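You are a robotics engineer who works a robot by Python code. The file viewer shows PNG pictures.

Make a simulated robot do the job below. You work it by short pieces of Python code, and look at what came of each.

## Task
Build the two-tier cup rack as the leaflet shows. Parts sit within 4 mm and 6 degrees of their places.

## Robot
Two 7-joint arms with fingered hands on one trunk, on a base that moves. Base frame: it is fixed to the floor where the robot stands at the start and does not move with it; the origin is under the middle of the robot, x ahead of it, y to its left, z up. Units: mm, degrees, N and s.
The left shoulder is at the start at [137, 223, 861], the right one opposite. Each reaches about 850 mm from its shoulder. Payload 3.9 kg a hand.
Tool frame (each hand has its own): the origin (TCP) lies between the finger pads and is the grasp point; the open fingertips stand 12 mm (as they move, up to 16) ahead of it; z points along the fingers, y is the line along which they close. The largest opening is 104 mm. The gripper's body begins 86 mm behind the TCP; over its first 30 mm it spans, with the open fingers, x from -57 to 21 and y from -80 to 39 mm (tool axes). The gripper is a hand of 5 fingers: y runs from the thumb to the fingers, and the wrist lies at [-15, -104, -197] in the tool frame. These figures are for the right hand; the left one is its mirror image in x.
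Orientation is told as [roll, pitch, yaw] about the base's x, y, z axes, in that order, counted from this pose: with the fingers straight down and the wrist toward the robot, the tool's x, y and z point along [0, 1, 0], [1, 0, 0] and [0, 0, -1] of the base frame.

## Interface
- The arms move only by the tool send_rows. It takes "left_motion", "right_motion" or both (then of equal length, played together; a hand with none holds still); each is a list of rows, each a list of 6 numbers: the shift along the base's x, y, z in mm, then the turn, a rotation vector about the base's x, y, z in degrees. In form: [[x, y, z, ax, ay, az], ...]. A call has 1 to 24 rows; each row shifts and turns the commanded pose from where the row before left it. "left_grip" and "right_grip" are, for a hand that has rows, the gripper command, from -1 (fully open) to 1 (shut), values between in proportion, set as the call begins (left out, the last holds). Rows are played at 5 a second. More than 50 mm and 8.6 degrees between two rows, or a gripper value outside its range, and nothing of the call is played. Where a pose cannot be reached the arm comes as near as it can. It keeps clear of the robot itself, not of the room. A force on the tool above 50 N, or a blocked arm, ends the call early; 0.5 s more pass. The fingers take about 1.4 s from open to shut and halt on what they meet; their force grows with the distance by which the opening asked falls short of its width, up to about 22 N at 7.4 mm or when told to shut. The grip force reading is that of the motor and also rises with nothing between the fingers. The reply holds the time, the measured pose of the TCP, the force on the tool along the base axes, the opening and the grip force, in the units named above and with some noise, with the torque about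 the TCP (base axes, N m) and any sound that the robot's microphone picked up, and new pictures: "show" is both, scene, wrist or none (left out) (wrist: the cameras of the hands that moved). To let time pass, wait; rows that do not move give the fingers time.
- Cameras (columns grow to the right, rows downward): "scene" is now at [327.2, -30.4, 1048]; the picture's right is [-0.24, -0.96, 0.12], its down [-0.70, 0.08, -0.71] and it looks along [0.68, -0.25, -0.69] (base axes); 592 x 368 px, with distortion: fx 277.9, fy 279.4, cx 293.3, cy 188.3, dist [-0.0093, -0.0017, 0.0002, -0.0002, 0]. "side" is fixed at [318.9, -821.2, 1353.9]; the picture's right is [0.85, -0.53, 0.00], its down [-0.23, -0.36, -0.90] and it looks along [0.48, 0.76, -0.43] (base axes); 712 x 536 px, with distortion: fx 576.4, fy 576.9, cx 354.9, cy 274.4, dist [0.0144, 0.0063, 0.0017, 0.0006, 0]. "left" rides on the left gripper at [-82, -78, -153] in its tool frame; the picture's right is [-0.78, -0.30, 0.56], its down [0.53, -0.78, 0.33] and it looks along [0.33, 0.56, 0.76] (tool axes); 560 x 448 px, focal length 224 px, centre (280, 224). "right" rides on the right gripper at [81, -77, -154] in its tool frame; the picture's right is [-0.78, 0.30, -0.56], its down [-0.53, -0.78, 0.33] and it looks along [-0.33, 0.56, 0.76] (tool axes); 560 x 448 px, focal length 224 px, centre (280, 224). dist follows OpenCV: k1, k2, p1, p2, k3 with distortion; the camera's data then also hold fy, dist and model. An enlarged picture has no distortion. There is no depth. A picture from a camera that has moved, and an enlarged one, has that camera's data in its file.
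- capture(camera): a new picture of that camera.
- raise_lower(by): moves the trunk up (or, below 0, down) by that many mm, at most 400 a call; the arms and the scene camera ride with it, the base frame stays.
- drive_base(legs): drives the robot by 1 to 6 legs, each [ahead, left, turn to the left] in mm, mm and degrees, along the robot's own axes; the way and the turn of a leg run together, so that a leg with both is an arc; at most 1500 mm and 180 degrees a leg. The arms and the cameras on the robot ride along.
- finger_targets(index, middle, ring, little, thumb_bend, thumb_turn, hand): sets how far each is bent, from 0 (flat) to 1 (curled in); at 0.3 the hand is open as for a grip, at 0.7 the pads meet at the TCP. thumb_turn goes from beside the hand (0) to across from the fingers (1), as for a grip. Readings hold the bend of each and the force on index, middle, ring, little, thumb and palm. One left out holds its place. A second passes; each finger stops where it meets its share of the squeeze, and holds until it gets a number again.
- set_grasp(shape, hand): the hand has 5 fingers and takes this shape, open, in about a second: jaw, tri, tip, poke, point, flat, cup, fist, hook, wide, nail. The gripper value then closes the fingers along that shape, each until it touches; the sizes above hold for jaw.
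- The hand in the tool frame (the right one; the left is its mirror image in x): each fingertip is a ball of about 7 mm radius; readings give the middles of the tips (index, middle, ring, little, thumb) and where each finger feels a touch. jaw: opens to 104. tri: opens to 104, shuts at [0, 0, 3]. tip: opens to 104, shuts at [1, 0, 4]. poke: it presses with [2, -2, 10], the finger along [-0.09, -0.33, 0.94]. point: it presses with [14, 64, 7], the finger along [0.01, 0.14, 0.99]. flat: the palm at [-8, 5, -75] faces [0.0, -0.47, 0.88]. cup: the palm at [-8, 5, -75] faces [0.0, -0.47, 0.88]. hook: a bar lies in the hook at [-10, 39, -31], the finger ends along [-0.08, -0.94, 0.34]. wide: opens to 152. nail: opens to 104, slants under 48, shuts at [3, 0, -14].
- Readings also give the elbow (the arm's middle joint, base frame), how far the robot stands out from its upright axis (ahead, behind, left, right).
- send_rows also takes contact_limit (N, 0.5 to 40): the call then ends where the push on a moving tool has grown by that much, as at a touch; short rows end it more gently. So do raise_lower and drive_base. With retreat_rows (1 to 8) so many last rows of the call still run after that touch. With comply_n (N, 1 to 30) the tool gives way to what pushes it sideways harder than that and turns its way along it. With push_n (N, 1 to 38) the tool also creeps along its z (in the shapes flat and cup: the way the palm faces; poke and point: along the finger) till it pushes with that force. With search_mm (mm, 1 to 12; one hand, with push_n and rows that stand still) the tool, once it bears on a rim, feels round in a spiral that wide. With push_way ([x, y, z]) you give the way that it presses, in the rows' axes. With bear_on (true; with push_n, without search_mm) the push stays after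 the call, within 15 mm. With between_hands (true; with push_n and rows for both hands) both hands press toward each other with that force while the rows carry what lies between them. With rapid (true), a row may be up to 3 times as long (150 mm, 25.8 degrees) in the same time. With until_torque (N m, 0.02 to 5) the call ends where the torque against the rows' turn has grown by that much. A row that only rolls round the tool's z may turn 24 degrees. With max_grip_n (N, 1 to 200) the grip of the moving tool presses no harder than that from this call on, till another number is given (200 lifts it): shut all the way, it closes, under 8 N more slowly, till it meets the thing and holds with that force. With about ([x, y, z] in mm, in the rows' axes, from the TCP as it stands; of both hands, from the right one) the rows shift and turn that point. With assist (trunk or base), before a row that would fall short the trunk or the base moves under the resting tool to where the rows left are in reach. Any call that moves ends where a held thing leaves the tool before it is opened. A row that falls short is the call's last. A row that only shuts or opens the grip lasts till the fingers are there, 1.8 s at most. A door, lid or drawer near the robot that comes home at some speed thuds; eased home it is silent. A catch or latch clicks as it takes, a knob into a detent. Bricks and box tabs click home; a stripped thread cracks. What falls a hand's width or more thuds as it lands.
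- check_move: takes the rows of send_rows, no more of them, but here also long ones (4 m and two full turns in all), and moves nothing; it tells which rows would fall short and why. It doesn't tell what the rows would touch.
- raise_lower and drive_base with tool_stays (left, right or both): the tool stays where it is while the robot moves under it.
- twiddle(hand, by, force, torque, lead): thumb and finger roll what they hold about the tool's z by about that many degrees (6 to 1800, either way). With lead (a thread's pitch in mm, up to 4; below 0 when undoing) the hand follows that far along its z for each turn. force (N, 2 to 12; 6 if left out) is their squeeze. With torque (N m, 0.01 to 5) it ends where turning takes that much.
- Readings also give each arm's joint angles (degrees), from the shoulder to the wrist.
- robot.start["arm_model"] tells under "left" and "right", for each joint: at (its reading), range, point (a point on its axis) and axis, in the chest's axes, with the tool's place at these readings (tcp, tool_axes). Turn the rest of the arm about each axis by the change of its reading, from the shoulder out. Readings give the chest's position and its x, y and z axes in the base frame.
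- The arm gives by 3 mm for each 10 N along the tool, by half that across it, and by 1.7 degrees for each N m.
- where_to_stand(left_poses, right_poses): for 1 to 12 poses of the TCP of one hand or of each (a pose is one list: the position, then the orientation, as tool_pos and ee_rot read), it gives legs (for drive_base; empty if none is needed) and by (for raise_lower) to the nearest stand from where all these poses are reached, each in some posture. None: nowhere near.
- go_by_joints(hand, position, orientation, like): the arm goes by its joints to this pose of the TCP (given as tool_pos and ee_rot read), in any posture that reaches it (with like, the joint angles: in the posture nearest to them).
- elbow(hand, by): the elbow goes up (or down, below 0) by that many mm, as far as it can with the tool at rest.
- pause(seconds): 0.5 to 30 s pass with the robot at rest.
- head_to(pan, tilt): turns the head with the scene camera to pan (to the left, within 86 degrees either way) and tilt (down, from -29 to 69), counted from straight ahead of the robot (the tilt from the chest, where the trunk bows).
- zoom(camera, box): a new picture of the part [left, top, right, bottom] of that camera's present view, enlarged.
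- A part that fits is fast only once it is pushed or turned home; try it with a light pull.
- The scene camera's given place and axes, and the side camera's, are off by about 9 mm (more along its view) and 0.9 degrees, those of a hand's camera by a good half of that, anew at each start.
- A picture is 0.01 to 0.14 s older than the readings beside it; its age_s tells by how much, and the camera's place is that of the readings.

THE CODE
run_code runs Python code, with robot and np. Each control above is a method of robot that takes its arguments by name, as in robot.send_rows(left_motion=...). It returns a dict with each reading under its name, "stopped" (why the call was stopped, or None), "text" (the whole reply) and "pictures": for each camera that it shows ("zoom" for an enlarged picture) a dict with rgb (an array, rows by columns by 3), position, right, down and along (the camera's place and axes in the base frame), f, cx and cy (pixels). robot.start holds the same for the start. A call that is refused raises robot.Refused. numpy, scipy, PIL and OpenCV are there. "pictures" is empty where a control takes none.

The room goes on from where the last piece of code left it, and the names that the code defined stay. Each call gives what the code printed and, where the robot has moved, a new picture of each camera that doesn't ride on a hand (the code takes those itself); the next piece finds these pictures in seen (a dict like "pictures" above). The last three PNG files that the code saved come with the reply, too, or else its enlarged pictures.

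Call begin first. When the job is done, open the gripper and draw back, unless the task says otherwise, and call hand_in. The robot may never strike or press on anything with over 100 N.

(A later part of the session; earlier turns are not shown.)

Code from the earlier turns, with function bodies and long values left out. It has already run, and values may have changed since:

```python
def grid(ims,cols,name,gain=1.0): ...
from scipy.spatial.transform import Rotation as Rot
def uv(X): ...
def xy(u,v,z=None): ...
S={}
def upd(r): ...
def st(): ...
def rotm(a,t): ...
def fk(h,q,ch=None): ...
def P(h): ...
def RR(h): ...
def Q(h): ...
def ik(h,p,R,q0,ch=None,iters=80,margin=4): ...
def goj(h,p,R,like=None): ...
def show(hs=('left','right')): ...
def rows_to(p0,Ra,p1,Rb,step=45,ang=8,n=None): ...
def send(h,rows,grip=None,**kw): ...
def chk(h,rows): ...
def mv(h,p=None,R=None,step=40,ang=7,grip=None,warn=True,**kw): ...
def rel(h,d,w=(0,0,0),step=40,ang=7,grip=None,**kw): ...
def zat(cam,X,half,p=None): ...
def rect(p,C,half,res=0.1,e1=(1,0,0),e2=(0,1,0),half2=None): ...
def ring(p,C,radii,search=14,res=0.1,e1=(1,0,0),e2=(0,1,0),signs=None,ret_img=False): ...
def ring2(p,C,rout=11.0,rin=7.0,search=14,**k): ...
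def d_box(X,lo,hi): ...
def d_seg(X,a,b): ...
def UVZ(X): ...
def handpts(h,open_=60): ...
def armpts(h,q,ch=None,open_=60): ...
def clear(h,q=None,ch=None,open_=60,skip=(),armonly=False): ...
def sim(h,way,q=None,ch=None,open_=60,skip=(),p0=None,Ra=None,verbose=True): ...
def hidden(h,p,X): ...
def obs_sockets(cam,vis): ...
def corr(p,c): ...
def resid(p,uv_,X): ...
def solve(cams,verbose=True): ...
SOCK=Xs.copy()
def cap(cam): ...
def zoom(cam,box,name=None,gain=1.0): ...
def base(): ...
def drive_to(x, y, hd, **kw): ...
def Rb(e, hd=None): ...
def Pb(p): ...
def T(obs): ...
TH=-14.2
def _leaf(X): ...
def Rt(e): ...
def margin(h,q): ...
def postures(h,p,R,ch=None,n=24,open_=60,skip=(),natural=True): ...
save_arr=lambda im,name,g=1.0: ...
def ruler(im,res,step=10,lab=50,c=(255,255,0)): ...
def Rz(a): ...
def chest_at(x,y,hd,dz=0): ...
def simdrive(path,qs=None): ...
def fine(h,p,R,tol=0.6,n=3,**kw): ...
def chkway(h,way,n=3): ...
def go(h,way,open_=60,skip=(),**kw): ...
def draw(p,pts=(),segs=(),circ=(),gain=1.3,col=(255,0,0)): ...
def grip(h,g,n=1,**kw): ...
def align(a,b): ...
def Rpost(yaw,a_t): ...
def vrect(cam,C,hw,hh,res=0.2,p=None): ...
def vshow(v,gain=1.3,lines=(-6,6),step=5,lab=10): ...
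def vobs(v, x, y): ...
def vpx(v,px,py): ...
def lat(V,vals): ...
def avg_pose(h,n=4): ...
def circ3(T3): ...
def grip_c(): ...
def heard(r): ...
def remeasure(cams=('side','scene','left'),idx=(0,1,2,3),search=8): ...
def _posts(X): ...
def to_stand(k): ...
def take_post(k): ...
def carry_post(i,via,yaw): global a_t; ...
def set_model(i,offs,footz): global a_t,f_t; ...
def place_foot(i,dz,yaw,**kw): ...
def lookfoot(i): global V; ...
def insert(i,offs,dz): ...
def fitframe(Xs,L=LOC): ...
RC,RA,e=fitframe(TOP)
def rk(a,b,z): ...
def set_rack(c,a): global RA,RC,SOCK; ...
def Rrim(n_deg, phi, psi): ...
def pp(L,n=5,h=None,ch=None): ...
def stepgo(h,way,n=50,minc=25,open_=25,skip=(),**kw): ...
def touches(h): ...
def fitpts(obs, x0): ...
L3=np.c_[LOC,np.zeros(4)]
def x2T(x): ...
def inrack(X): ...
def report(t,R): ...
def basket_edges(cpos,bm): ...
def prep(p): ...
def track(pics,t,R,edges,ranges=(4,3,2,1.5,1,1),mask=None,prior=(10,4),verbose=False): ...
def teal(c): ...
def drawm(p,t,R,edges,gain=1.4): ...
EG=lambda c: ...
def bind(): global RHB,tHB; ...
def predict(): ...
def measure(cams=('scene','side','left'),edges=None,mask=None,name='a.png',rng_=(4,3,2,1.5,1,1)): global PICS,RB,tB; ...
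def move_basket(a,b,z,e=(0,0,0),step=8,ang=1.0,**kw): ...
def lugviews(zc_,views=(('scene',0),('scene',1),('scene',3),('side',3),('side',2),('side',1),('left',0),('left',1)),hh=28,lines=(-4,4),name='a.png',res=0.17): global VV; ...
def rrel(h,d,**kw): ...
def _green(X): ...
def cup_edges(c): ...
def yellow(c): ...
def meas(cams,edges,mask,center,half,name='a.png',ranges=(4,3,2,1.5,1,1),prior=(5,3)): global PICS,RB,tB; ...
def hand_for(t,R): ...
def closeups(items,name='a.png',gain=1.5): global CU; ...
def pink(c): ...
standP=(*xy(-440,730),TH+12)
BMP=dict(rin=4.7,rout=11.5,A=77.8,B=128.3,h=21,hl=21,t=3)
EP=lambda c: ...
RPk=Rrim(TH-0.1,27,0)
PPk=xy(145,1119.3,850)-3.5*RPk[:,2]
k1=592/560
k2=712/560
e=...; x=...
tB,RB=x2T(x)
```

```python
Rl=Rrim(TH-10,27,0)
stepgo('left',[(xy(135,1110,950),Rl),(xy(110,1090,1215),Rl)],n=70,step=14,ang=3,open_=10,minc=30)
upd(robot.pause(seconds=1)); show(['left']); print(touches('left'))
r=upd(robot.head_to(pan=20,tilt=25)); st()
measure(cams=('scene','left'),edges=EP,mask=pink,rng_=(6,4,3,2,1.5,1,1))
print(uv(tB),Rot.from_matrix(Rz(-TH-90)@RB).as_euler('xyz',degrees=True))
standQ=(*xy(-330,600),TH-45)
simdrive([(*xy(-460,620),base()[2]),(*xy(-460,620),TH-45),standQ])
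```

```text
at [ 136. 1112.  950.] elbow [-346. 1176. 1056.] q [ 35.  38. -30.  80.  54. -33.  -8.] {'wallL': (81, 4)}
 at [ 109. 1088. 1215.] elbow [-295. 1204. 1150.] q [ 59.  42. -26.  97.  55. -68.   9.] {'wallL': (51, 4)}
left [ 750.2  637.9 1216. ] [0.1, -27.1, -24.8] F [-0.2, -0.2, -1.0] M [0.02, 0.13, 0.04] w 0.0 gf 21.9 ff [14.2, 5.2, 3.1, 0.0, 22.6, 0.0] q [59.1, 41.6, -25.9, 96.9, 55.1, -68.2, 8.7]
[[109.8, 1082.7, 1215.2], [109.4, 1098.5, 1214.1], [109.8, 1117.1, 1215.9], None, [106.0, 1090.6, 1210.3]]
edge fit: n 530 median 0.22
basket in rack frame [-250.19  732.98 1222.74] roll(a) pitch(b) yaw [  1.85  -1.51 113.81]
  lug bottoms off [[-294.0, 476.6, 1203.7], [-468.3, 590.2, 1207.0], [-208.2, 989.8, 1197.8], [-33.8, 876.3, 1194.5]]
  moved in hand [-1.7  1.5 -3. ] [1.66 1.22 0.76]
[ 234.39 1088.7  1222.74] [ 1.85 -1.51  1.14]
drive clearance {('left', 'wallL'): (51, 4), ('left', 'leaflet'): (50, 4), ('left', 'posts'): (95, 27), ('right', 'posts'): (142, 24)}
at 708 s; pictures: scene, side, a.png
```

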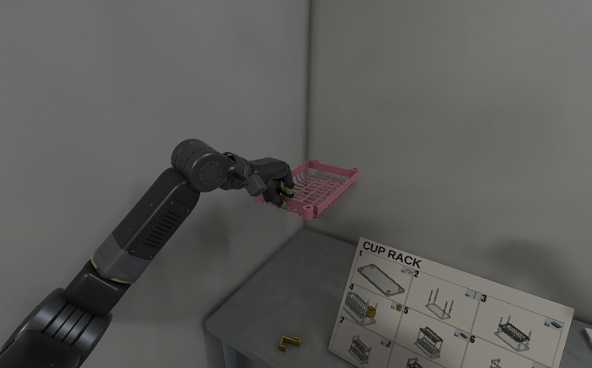

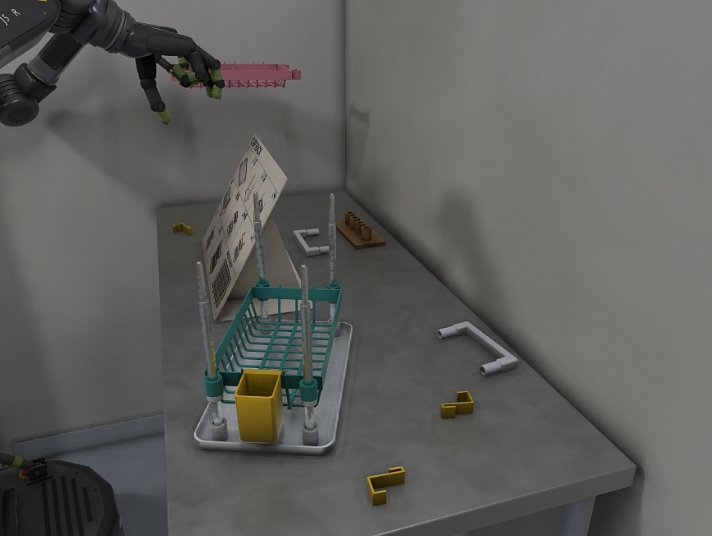

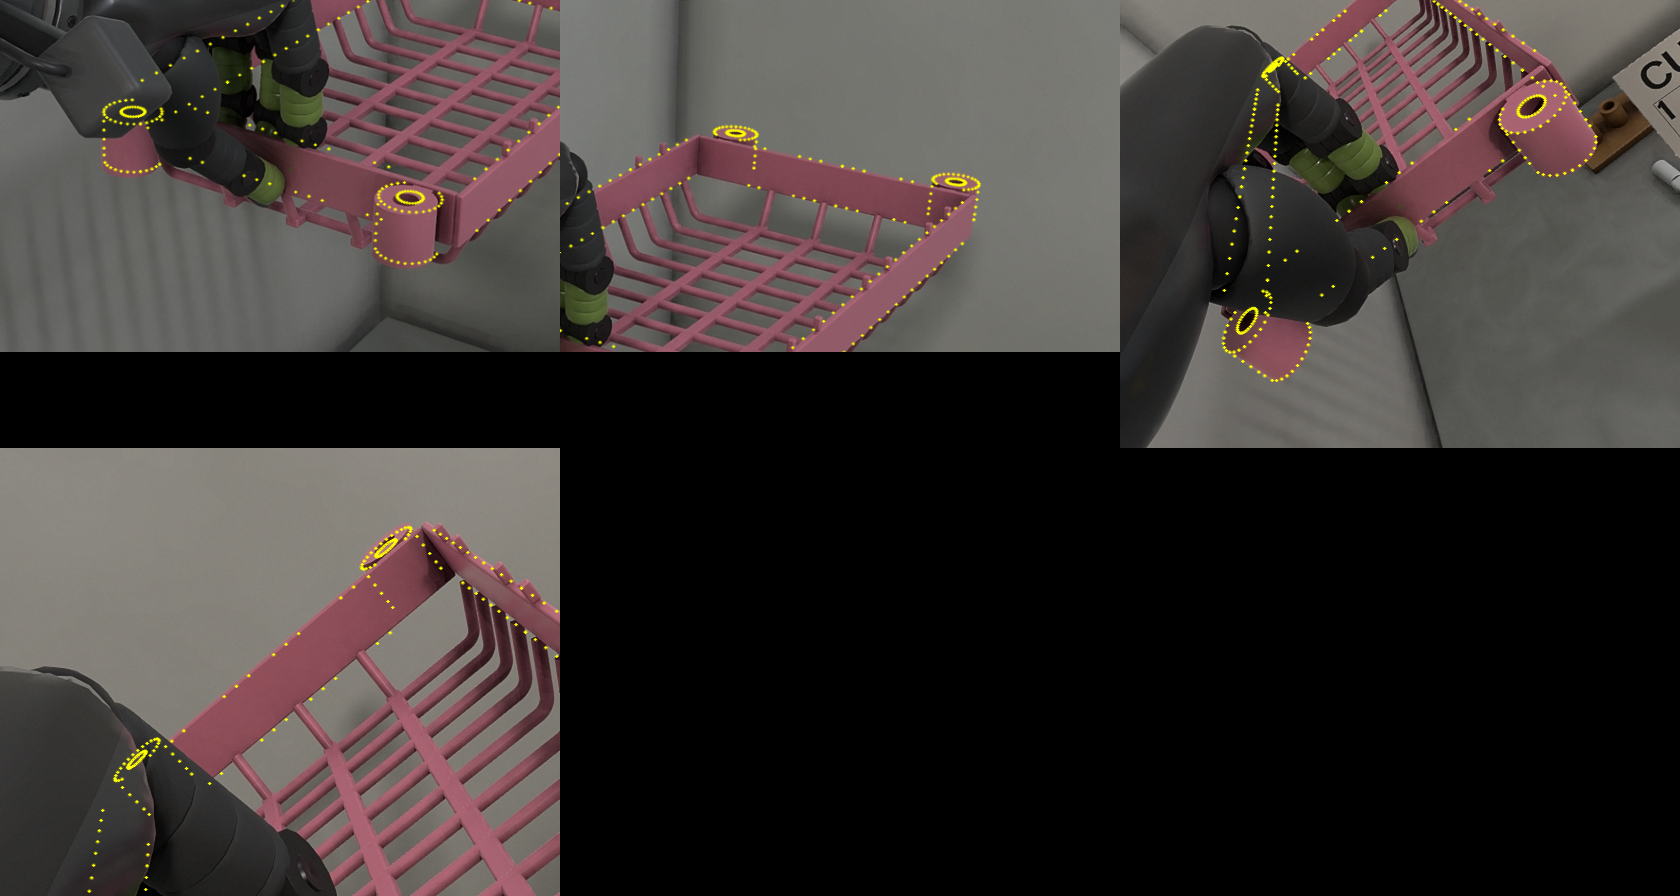

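```python
drive_to(*xy(-460,620),base()[2])
r=upd(robot.elbow(hand='left',by=75)); st(); print(S['left_elbow'],Q('left'))
if simdrive([(*xy(-460,620),TH-45),standQ])>60:
    drive_to(*xy(-460,620),TH-45); drive_to(*standQ)
r=upd(robot.head_to(pan=18,tilt=30)); st(); show(); print(touches('left'))
measure(cams=('scene','left','side'),edges=EP,mask=pink,rng_=(8,6,4,3,2,1.5,1,1))
hp=hand_for(rk(0,0,1150),Rz(RA)); hq=hand_for(rk(0,0,1056),Rz(RA))
sim('left',[hand_for(rk(0,0,1215),Rz(RA)),hp,hq],open_=10); chkway('left',[hand_for(rk(0,0,1215),Rz(RA)),hp,hq])
```

```text
base [ 82.1 327.3  -2.9] uv [-463.06  623.77] out [638.0, 313.0, 512.0, 609.0]
[318.8, 796.1, 1222.1] [ 75.1  54.4 -54.1  96.8  64.7 -52.7  18.9]
drive clearance {('left', 'wallL'): (119, 4), ('left', 'leaflet'): (92, 4), ('left', 'posts'): (97, 27), ('right', 'posts'): (148, 24)}
base [ 84.6 318.8 -58.5] uv [-458.55  616.14] out [636.0, 313.0, 558.0, 608.0]
base [205.8 269.4 -59.5] uv [-328.94  597.98] out [637.0, 312.0, 559.0, 608.0]
left [ 721.8 -129.1 1214.1] [0.1, -27.2, -81.4] F [-1.7, -0.4, -1.2] M [0.16, 0.06, 0.01] w 0.0 gf 21.7 ff [14.7, 5.3, 3.2, 0.0, 23.4, 0.0] q [75.0, 54.5, -54.0, 97.0, 64.7, -52.7, 19.0]
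right [ 190.8 -300.9 1219.8] [0.1, -20.2, -49.4] F [0.5, -0.2, 0.0] M [-0.01, 0.0, 0.0] w 71.2 gf 0.1 ff [0.1, 0.1, 0.0, 0.0, 0.1, 0.0] q [85.0, 75.8, -62.9, 119.9, 67.0, -62.5, 38.0]
[[263.9, 334.3, 1213.7], [276.9, 343.6, 1212.0], [290.7, 353.4, 1214.5], None, [269.2, 341.0, 1207.5]]
edge fit: n 839 median 0.25
basket in rack frame [ 176.79  -13.82 1222.85] roll(a) pitch(b) yaw [ 1.28 -1.35 58.63]
  lug bottoms off [[84.9, -134.5, 1202.6], [25.3, -28.4, 1205.5], [268.4, 108.2, 1199.2], [327.9, 2.2, 1196.2]]
  moved in hand [2.5 1.4 1.8] [-0.49 -0.04  1.41]
sim left err 0.0 q [ 55.  50. -43.  64. 127. -81. -79.] {'leaflet': (16, 6), 'posts': (0, 22), 'green': (107, 27)}
check: every row is in reach
at 719 s; pictures: scene, side, a.png
```

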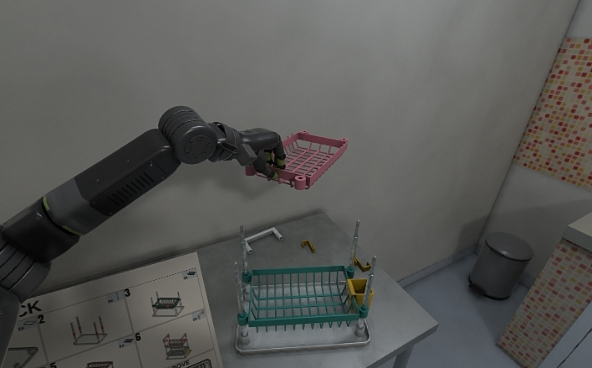

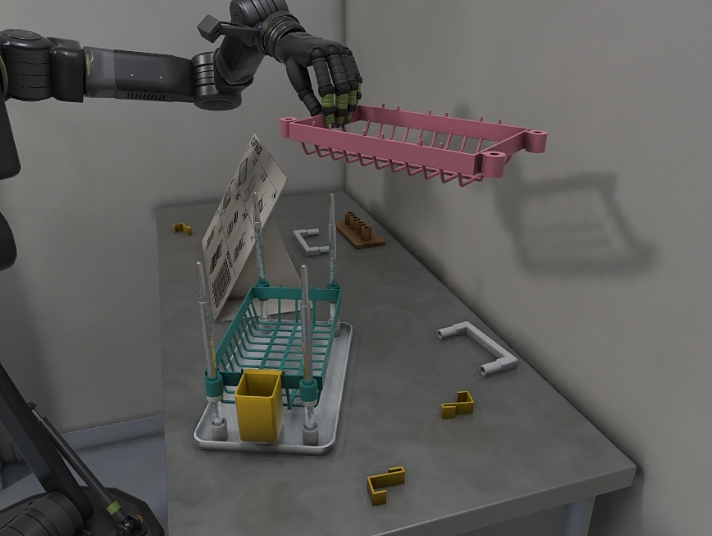

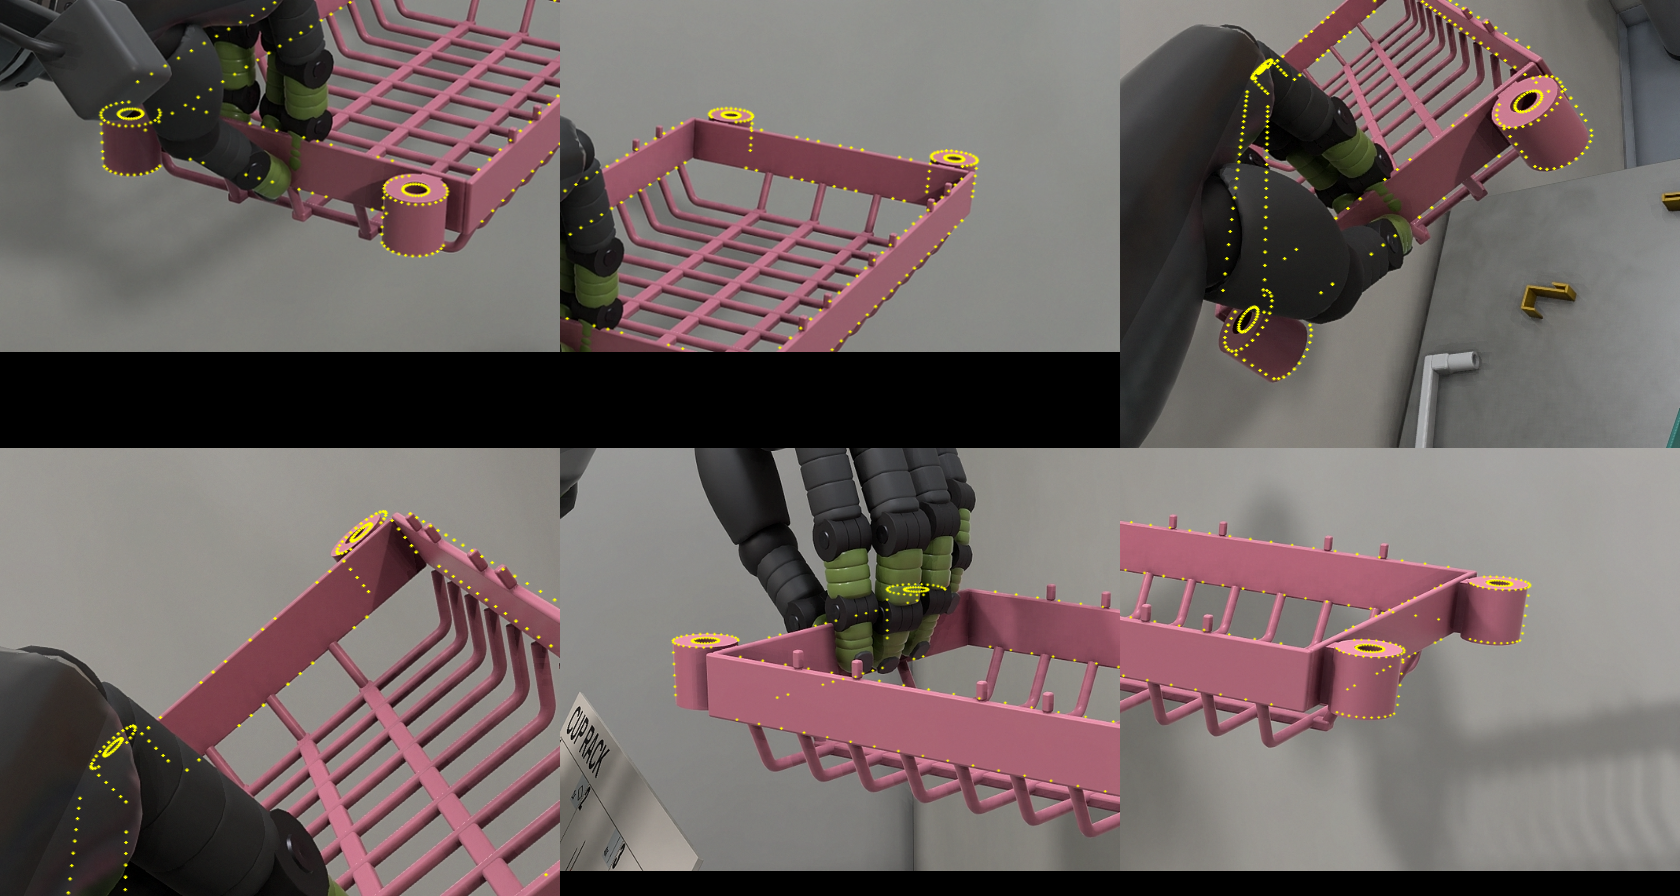

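```python
stepgo('left',[hand_for(rk(0,0,1200),Rz(RA))],n=100,step=16,ang=3,open_=10)
print(S['left_elbow'])
r=upd(robot.elbow(hand='left',by=50)); st(); print(S['left_elbow'],Q('left'))
sim('left',[hand_for(rk(0,0,1056),Rz(RA))],open_=10)
pr,Rr=rk(-130,-300,1120),Rb([0,-10,20],RA)
sim('right',[(pr,Rr)],open_=40)
if chkway('right',[(pr,Rr)]): stepgo('right',[(pr,Rr)],n=120,open_=40)
r=upd(robot.head_to(pan=20,tilt=36)); st()
measure(cams=('scene','side','right'),edges=EP,mask=pink,rng_=(8,6,4,3,2,1.5,1,1))
```

```text
at [ 233.  429. 1188.] elbow [ 158.  773. 1202.] q [ 69.  51. -41.  67. 126. -88. -62.] {'leaflet': (74, 4)}
[720.4, 319.8, 1202.3]
[732.5, 340.2, 1248.8] [ 82.6  57.1 -67.8  66.8 141.9 -80.4 -69.8]
sim left err 0.0 q [ 67.  55. -69.  64. 144. -74. -86.] {'leaflet': (26, 10), 'posts': (0, 22), 'green': (107, 27)}
sim right err 0.0 q [ 80.  49. -70.  94.  83. -56.   1.] {}
check: every row is in reach
 at [ -54.   89. 1119.] elbow [-484.  109. 1226.] q [ 79.  49. -68.  95.  82. -56.   1.] {}
edge fit: n 1064 median 0.15
basket in rack frame [  -0.41   -0.7  1196.06] roll(a) pitch(b) yaw [ 0.99 -0.26 -0.15]
  lug bottoms off [[0.1, -0.2, 1176.2], [0.0, -0.5, 1176.8], [-0.7, -0.5, 1171.9], [-0.7, -0.1, 1171.3]]
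  moved in hand [-0.9  0.6 -3.6] [ 0.38 -0.83 -0.34]
at 731 s; pictures: scene, side, a.png
```

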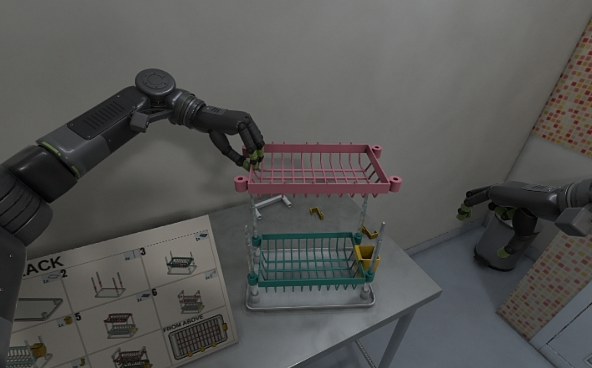

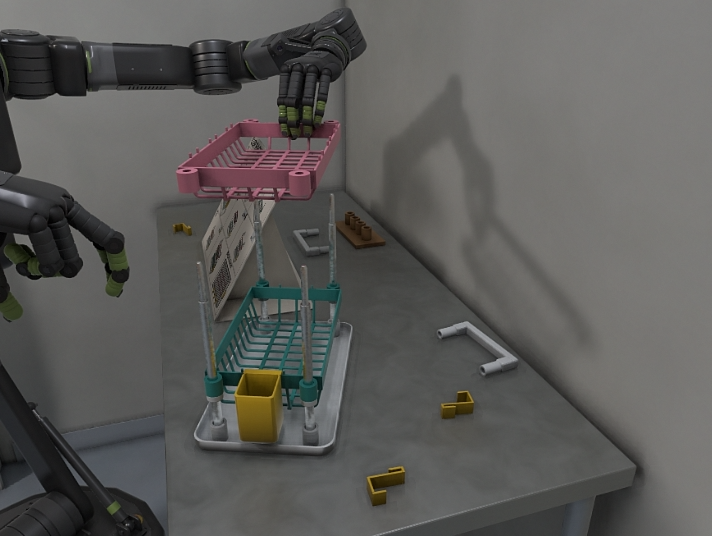

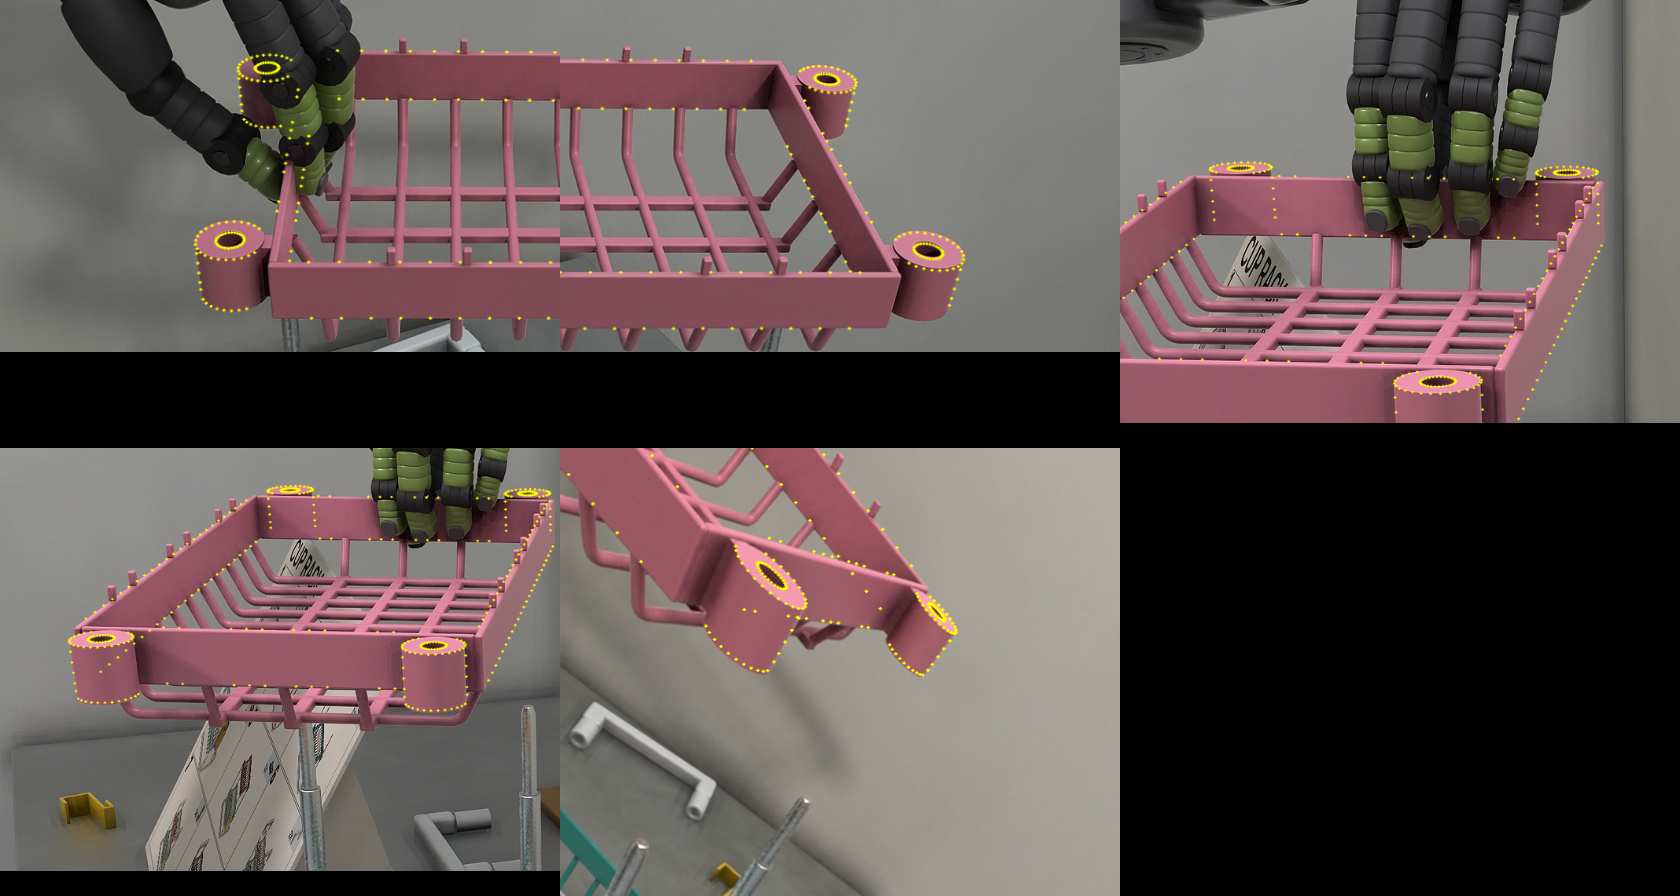

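```python
ims=[];VT={}
for cam in('side','scene','right'):
    for i in range(4):
        v=vrect(cam,np.r_[SOCK[i][:2],1075],14,18,0.1); VT[cam,i]=v; ims.append(vshow(v,lines=(-4,4),step=1,lab=5))
grid(ims,4,'a.png')
```

```text
at 731 s; pictures: a.png
```

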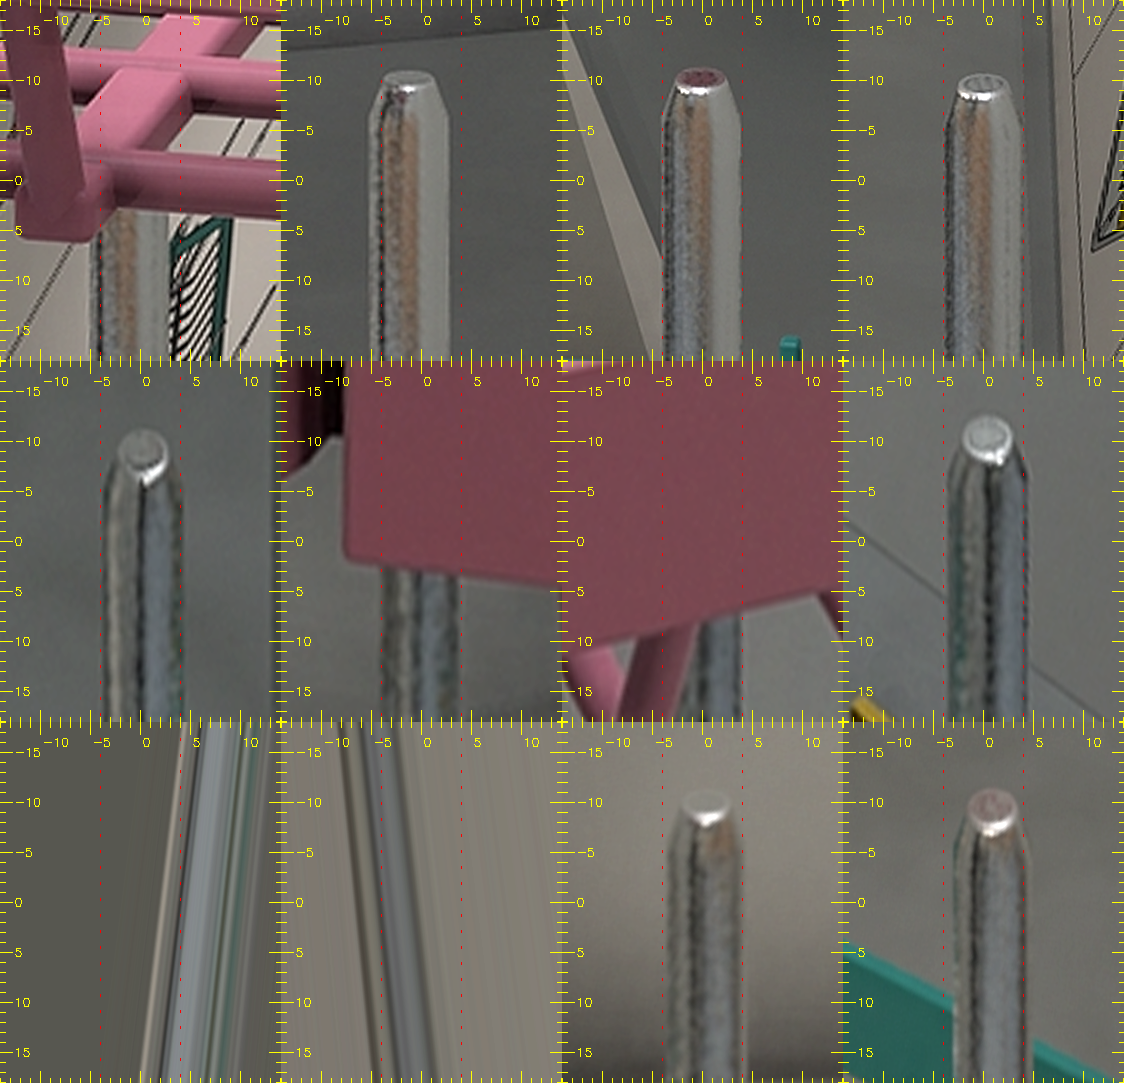

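```python
set_rack(rk(-0.6,-0.1,0)[:2],RA+0.2)
def mp(**k): measure(cams=('scene','side','right'),edges=EP,mask=pink,name=None,**k)
move_basket(0,0,1140,step=8); mp()
move_basket(0,0,1114,step=5,contact_limit=2); mp(); print(clear('left',open_=10))
PV=(('scene',0),('scene',2),('scene',3),('side',3),('side',2),('side',1),('right',3),('right',2))
lugviews(1090,views=PV)
```

```text
edge fit: n 944 median 0.16
basket in rack frame [  -1.98   -1.34 1138.71] roll(a) pitch(b) yaw [ 0.54  0.57 -0.52]
  lug bottoms off [[-0.9, -0.6, 1118.7], [-0.9, -1.7, 1117.4], [-3.5, -1.7, 1114.8], [-3.5, -0.6, 1116.0]]
  moved in hand [-2.6 -0.1 -0.9] [ 0.66  0.07 -0.57]
edge fit: n 912 median 0.19
basket in rack frame [   0.05    0.19 1115.15] roll(a) pitch(b) yaw [-0.12 -0.26 -0.17]
  lug bottoms off [[0.6, 0.3, 1092.6], [0.6, -0.0, 1093.1], [-0.3, -0.0, 1093.7], [-0.3, 0.3, 1093.2]]
  moved in hand [0.6 1.1 0.2] [ 0.02  0.11 -0.15]
{'table': (268, 27), 'wall': (162, 9), 'wallL': (444, 4), 'leaflet': (54, 28), 'stand': (247, 7), 'posts': (35, 26), 'green': (168, 27), 'counter': (1242, 25)}
at 738 s; pictures: scene, side, a.png
```

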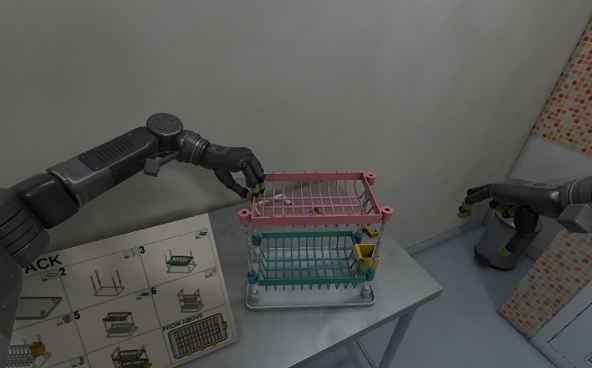

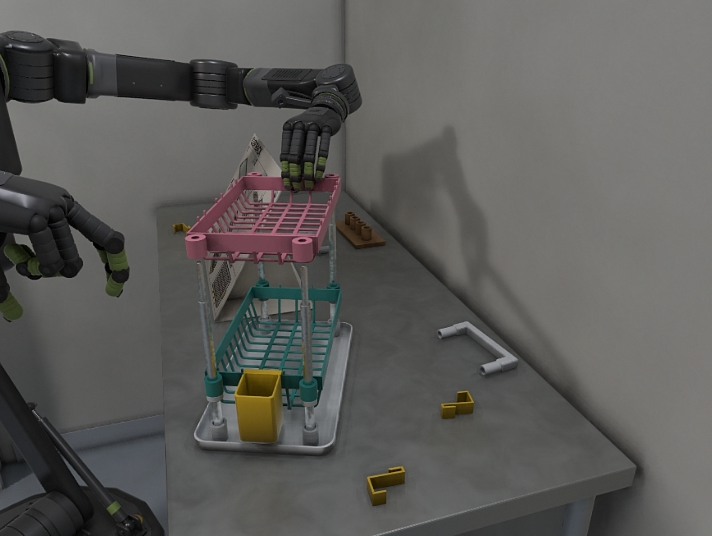

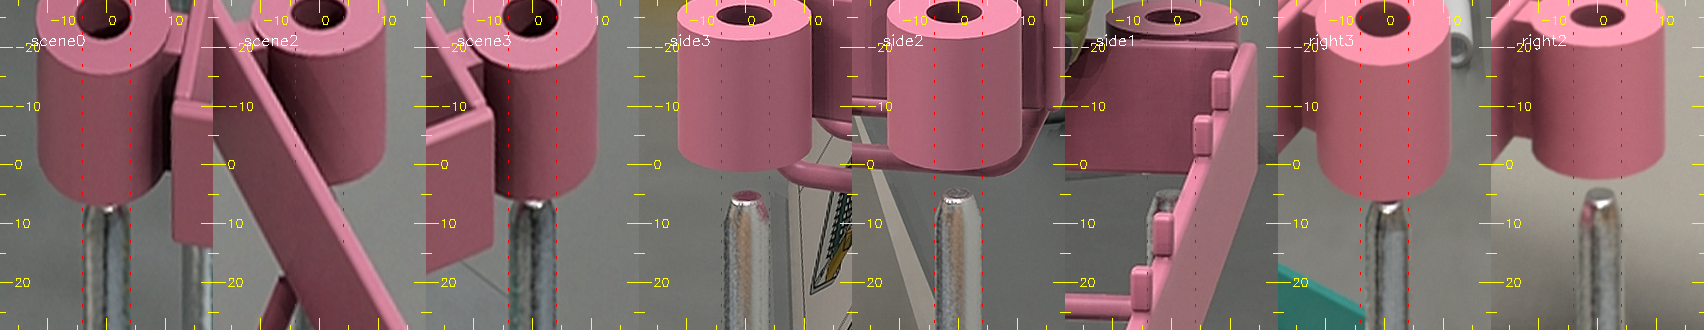

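```python
move_basket(-0.2,0,1109,step=2); mp()
off=np.array([inrack(tB+RB@(l-[0,0,21]))-l for l in L3])
if np.abs(off[:,:2]).max()>1.3:
    move_basket(-0.2,0,1108.5,step=2); mp(); off=np.array([inrack(tB+RB@(l-[0,0,21]))-l for l in L3])
if np.abs(off[:,:2]).max()<1.5:
    r=move_basket(0,0,1094,step=1.5,contact_limit=1.5); show(['left']); mp()
lugviews(1082,views=PV)
```

```text
edge fit: n 905 median 0.19
basket in rack frame [  -0.63   -1.02 1108.29] roll(a) pitch(b) yaw [ 0.24  0.29 -0.13]
  lug bottoms off [[-0.4, -0.8, 1087.2], [-0.4, -1.1, 1086.6], [-1.1, -1.1, 1085.4], [-1.1, -0.8, 1086.0]]
  moved in hand [-0.3  0.5  0.3] [-0.04 -0.08  0.05]
left [ 710.3  -29.6 1082.7] [-0.5, -30.0, -138.6] F [0.1, -0.3, -1.0] M [0.13, -0.07, 0.01] w 0.0 gf 22.5 ff [14.8, 5.7, 2.1, 0.1, 22.2, 0.0] q [70.8, 58.6, -69.2, 68.3, 145.2, -73.2, -82.1]
edge fit: n 884 median 0.15
basket in rack frame [  -0.03    0.85 1094.1 ] roll(a) pitch(b) yaw [-0.72 -0.06  0.  ]
  lug bottoms off [[-0.0, 0.6, 1070.2], [-0.0, 0.6, 1070.4], [0.0, 0.6, 1074.0], [0.0, 0.6, 1073.8]]
  moved in hand [ 0.5 -1.   1. ] [-0.46  0.49  0.03]
at 743 s; pictures: scene, side, a.png
```

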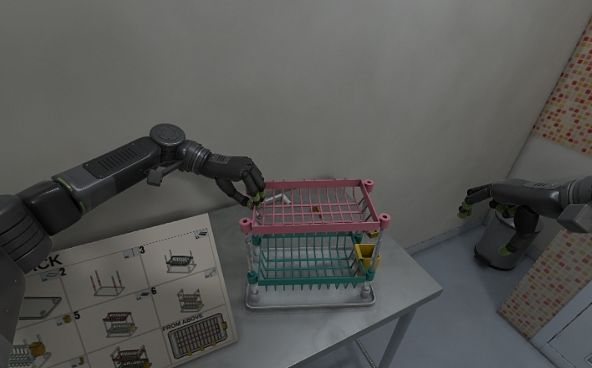

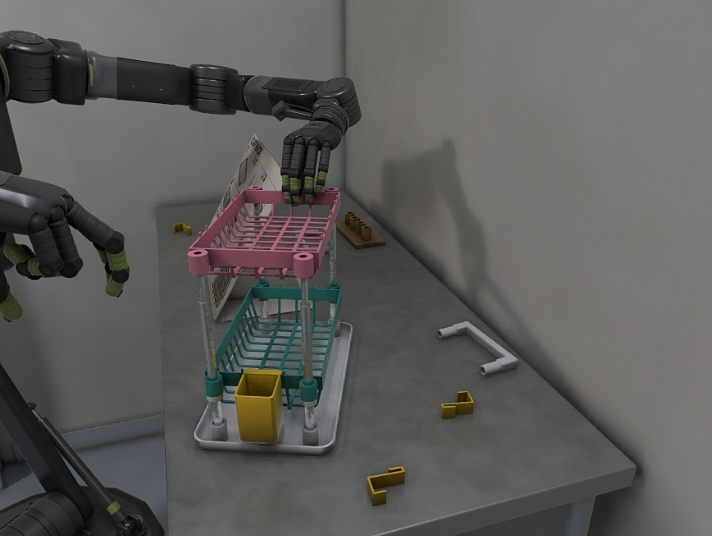

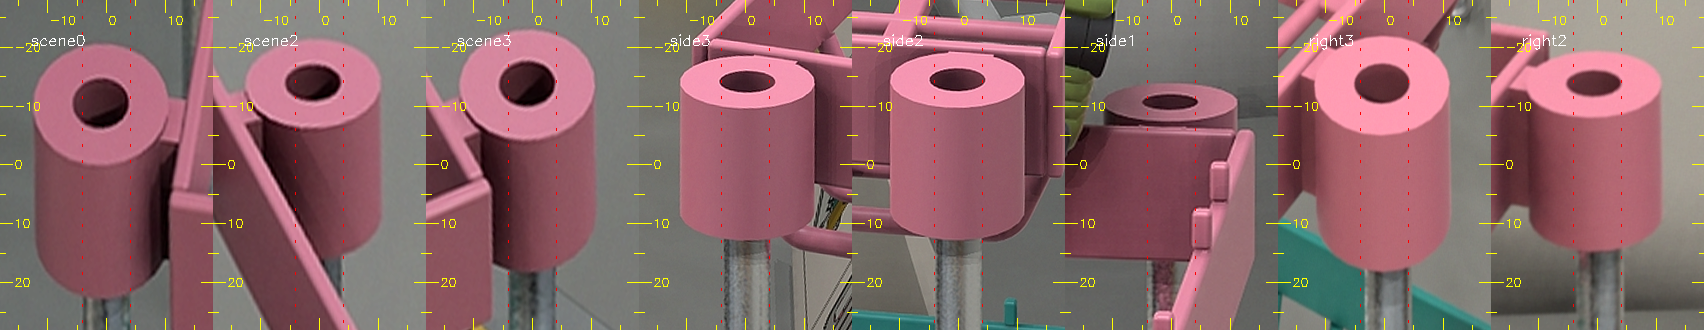

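```python
for dz in(-14,-14):
    r=rrel('left',[0,-0.3,dz],step=1.5,contact_limit=2.5); upd(robot.pause(seconds=1)); print(heard(r)); show(['left']); mp(); print(clear('left',open_=10)['leaflet'])
    if r['stopped']: break
lugviews(1055,views=PV)
```

```text
[]
left [ 710.2  -30.3 1069.3] [-0.5, -30.0, -138.6] F [0.6, -0.1, -1.9] M [0.1, -0.06, 0.0] w 0.0 gf 22.2 ff [14.7, 4.7, 3.4, 0.0, 22.3, 0.1] q [69.2, 58.2, -68.9, 67.7, 145.1, -72.9, -83.6]
edge fit: n 861 median 0.15
basket in rack frame [  -0.7     0.88 1081.8 ] roll(a) pitch(b) yaw [-1.09 -0.72  0.15]
  lug bottoms off [[-0.8, 0.3, 1056.3], [-0.8, 0.6, 1057.9], [-0.1, 0.7, 1063.3], [-0.1, 0.3, 1061.7]]
  moved in hand [-0.4  1.1  1.1] [-0.69 -0.3   0.14]
(32, 29)
[]
left [ 709.9  -29.8 1055.7] [-0.5, -30.0, -138.6] F [-0.9, -1.4, 0.1] M [0.07, -0.05, 0.05] w 0.0 gf 22.0 ff [15.2, 2.7, 3.0, 0.0, 19.6, 0.0] q [67.4, 57.8, -68.6, 67.2, 145.2, -72.4, -85.2]
edge fit: n 832 median 0.16
basket in rack frame [  -0.71    1.03 1069.14] roll(a) pitch(b) yaw [-1.88 -0.87  0.21]
  lug bottoms off [[-0.8, 0.0, 1041.5], [-0.8, 0.5, 1043.4], [0.1, 0.6, 1052.8], [0.1, 0.2, 1050.9]]
  moved in hand [ 0.4 -0.4  0.9] [-0.73  0.34  0.06]
(26, 29)
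at 750 s; pictures: scene, side, a.png
```

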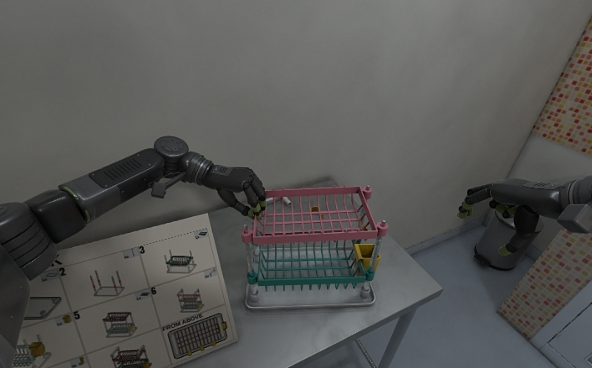

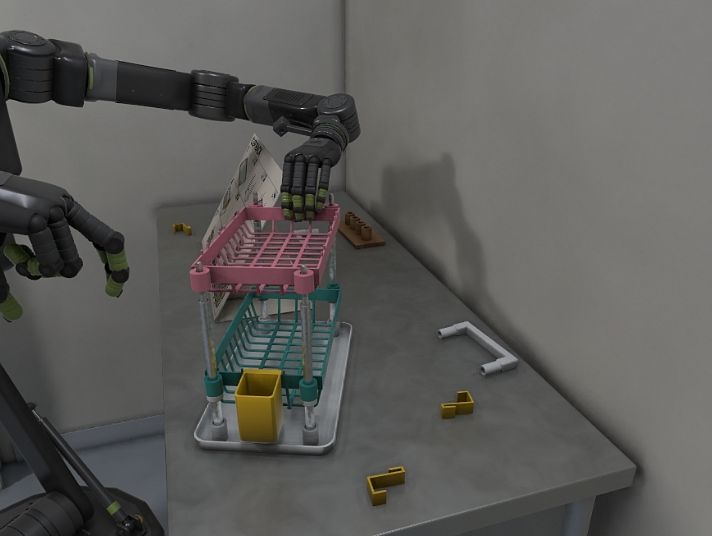

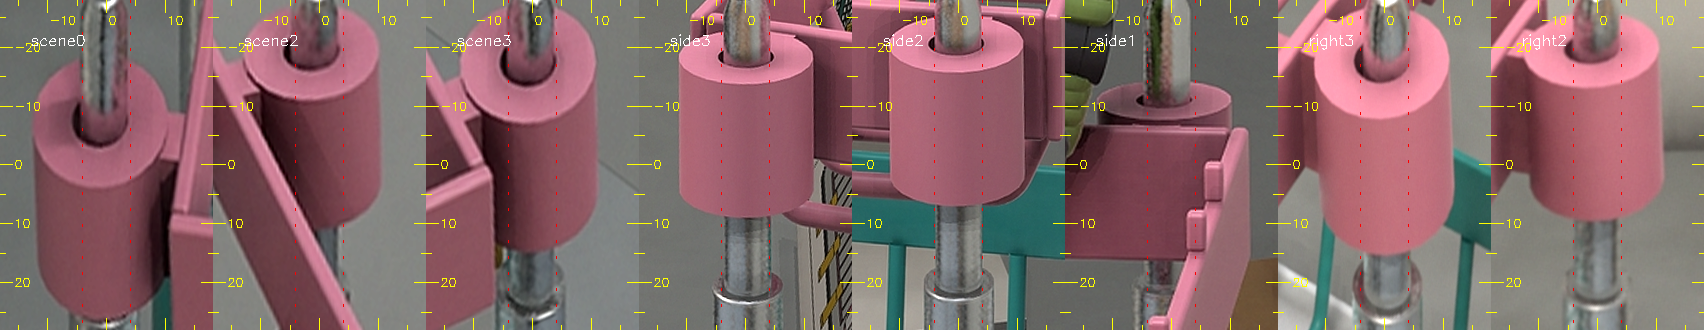

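```python
A3=Rz(RA)@np.array([1,0,0.]); B3=Rz(RA)@np.array([0,1,0.])
t0,R0b=tB.copy(),RB.copy()
rel('left',[0,0,0],4.0*A3,ang=0.7); upd(robot.pause(seconds=1)); show(['left'])
tB,RB=t0-[0,0,5],Rot.from_rotvec(np.radians(2.2)*A3).as_matrix()@R0b; bind(); mp(rng_=(8,6,4,3,2,1.5,1,1))
r=rrel('left',[0,0,-11],step=1.2,contact_limit=3); upd(robot.pause(seconds=1)); print(heard(r)); show(['left'])
tB,RB=rk(0,0,1056),Rz(RA); bind(); mp(rng_=(6,4,3,2,1.5,1,1))
lugviews(1050,views=PV)
```

```text
left [ 710.5  -29.7 1056. ] [-1.2, -26.3, -138.3] F [-1.3, 0.1, -1.2] M [0.15, -0.06, 0.01] w 0.0 gf 21.6 ff [15.7, 3.4, 2.8, 0.0, 21.2, 0.0] q [69.6, 57.6, -70.0, 68.1, 141.4, -72.2, -81.7]
edge fit: n 836 median 0.2
basket in rack frame [  -0.16    0.75 1061.58] roll(a) pitch(b) yaw [ 1.73 -0.73  0.1 ]
  lug bottoms off [[-0.2, 1.2, 1043.1], [-0.2, 1.5, 1044.7], [0.4, 1.6, 1036.1], [0.4, 1.4, 1034.5]]
  moved in hand [ 0.3 -0.6 -2.6] [ 1.23 -0.71 -0.06]
STOPPED: stopped in row 10 (left hand): the force on the tool changed by as much as was asked; the commanded pose now lies on the row's line, as far along as the tool got
[]
left [ 710.1  -29.6 1046. ] [-1.2, -26.3, -138.3] F [0.4, -0.1, 0.6] M [0.07, -0.06, 0.07] w 0.0 gf 21.9 ff [15.3, 3.5, 2.1, 0.1, 20.9, 0.0] q [68.4, 57.3, -69.6, 67.7, 141.4, -71.8, -82.6]
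edge fit: n 857 median 0.19
basket in rack frame [  -0.39    0.49 1056.45] roll(a) pitch(b) yaw [ 0.03 -0.11  0.04]
  lug bottoms off [[-0.5, 0.5, 1034.4], [-0.5, 0.5, 1034.7], [-0.2, 0.5, 1034.5], [-0.2, 0.5, 1034.3]]
  moved in hand [-0.   0.6  0.5] [-0.04 -0.11  0.04]
at 756 s; pictures: scene, side, a.png
```

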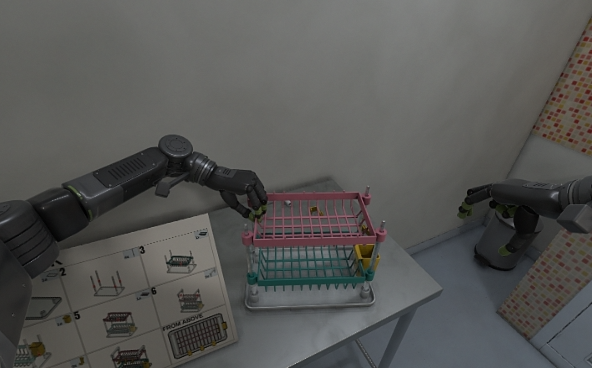

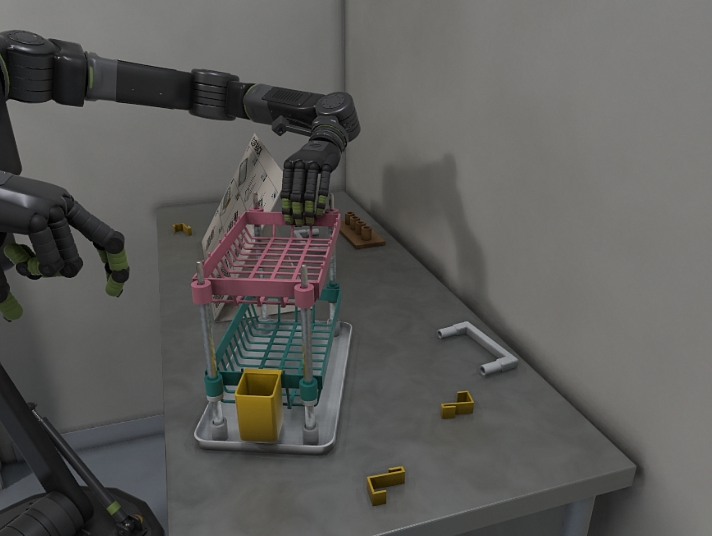

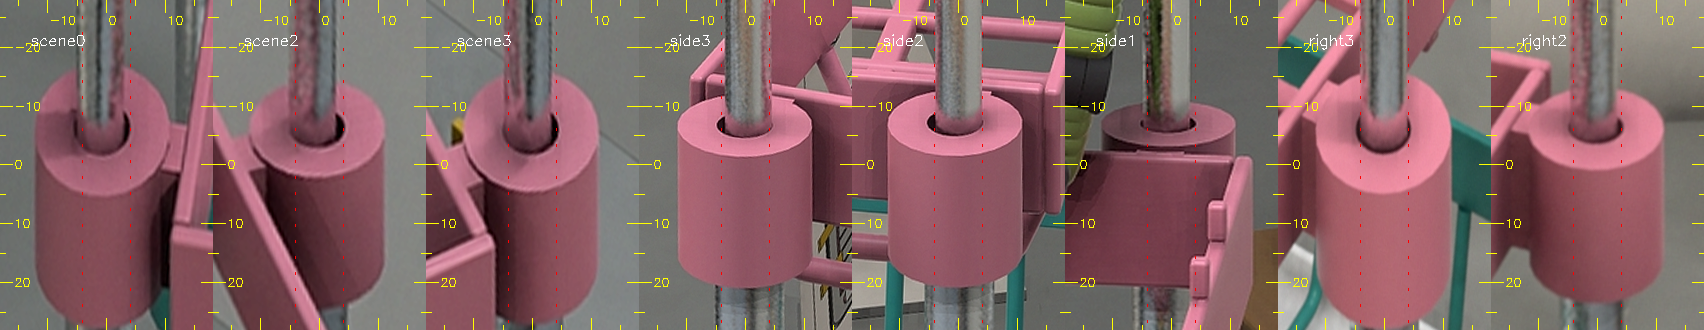

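```python
r=grip('left',0.75); print(heard(r)); r=grip('left',0.52); print(heard(r)); st(); show(['left']); print(clear('left',open_=19))
rel('left',[0,0,45],step=5,contact_limit=2)
rel('left',[0,0,100],step=20)
st(); tB,RB=rk(-0.4,0.5,1056.4),Rz(RA); bind(); measure(cams=('scene','side','right'),edges=EP,mask=pink)
```

```text
[]
[]
left [ 710.5  -29.5 1045.7] [-1.2, -26.4, -138.2] F [-0.2, 0.2, 0.0] M [0.01, -0.01, -0.03] w 26.6 gf 0.1 ff [0.1, 0.0, 0.0, 0.0, 0.0, 0.0] q [68.4, 57.2, -69.6, 67.5, 141.4, -72.0, -82.7]
{'table': (207, 27), 'wall': (164, 9), 'wallL': (449, 4), 'leaflet': (28, 29), 'stand': (239, 7), 'posts': (6, 22), 'green': (108, 27), 'counter': (1228, 25)}
edge fit: n 910 median 0.15
basket in rack frame [  -0.34    0.5  1056.52] roll(a) pitch(b) yaw [ 0.03 -0.13  0.03]
  lug bottoms off [[-0.3, 0.5, 1034.4], [-0.3, 0.5, 1034.7], [-0.2, 0.5, 1034.6], [-0.2, 0.5, 1034.3]]
  moved in hand [ 0.1 -0.   0.1] [-0.06 -0.12  0.03]
at 762 s; pictures: scene, side, a.png
```

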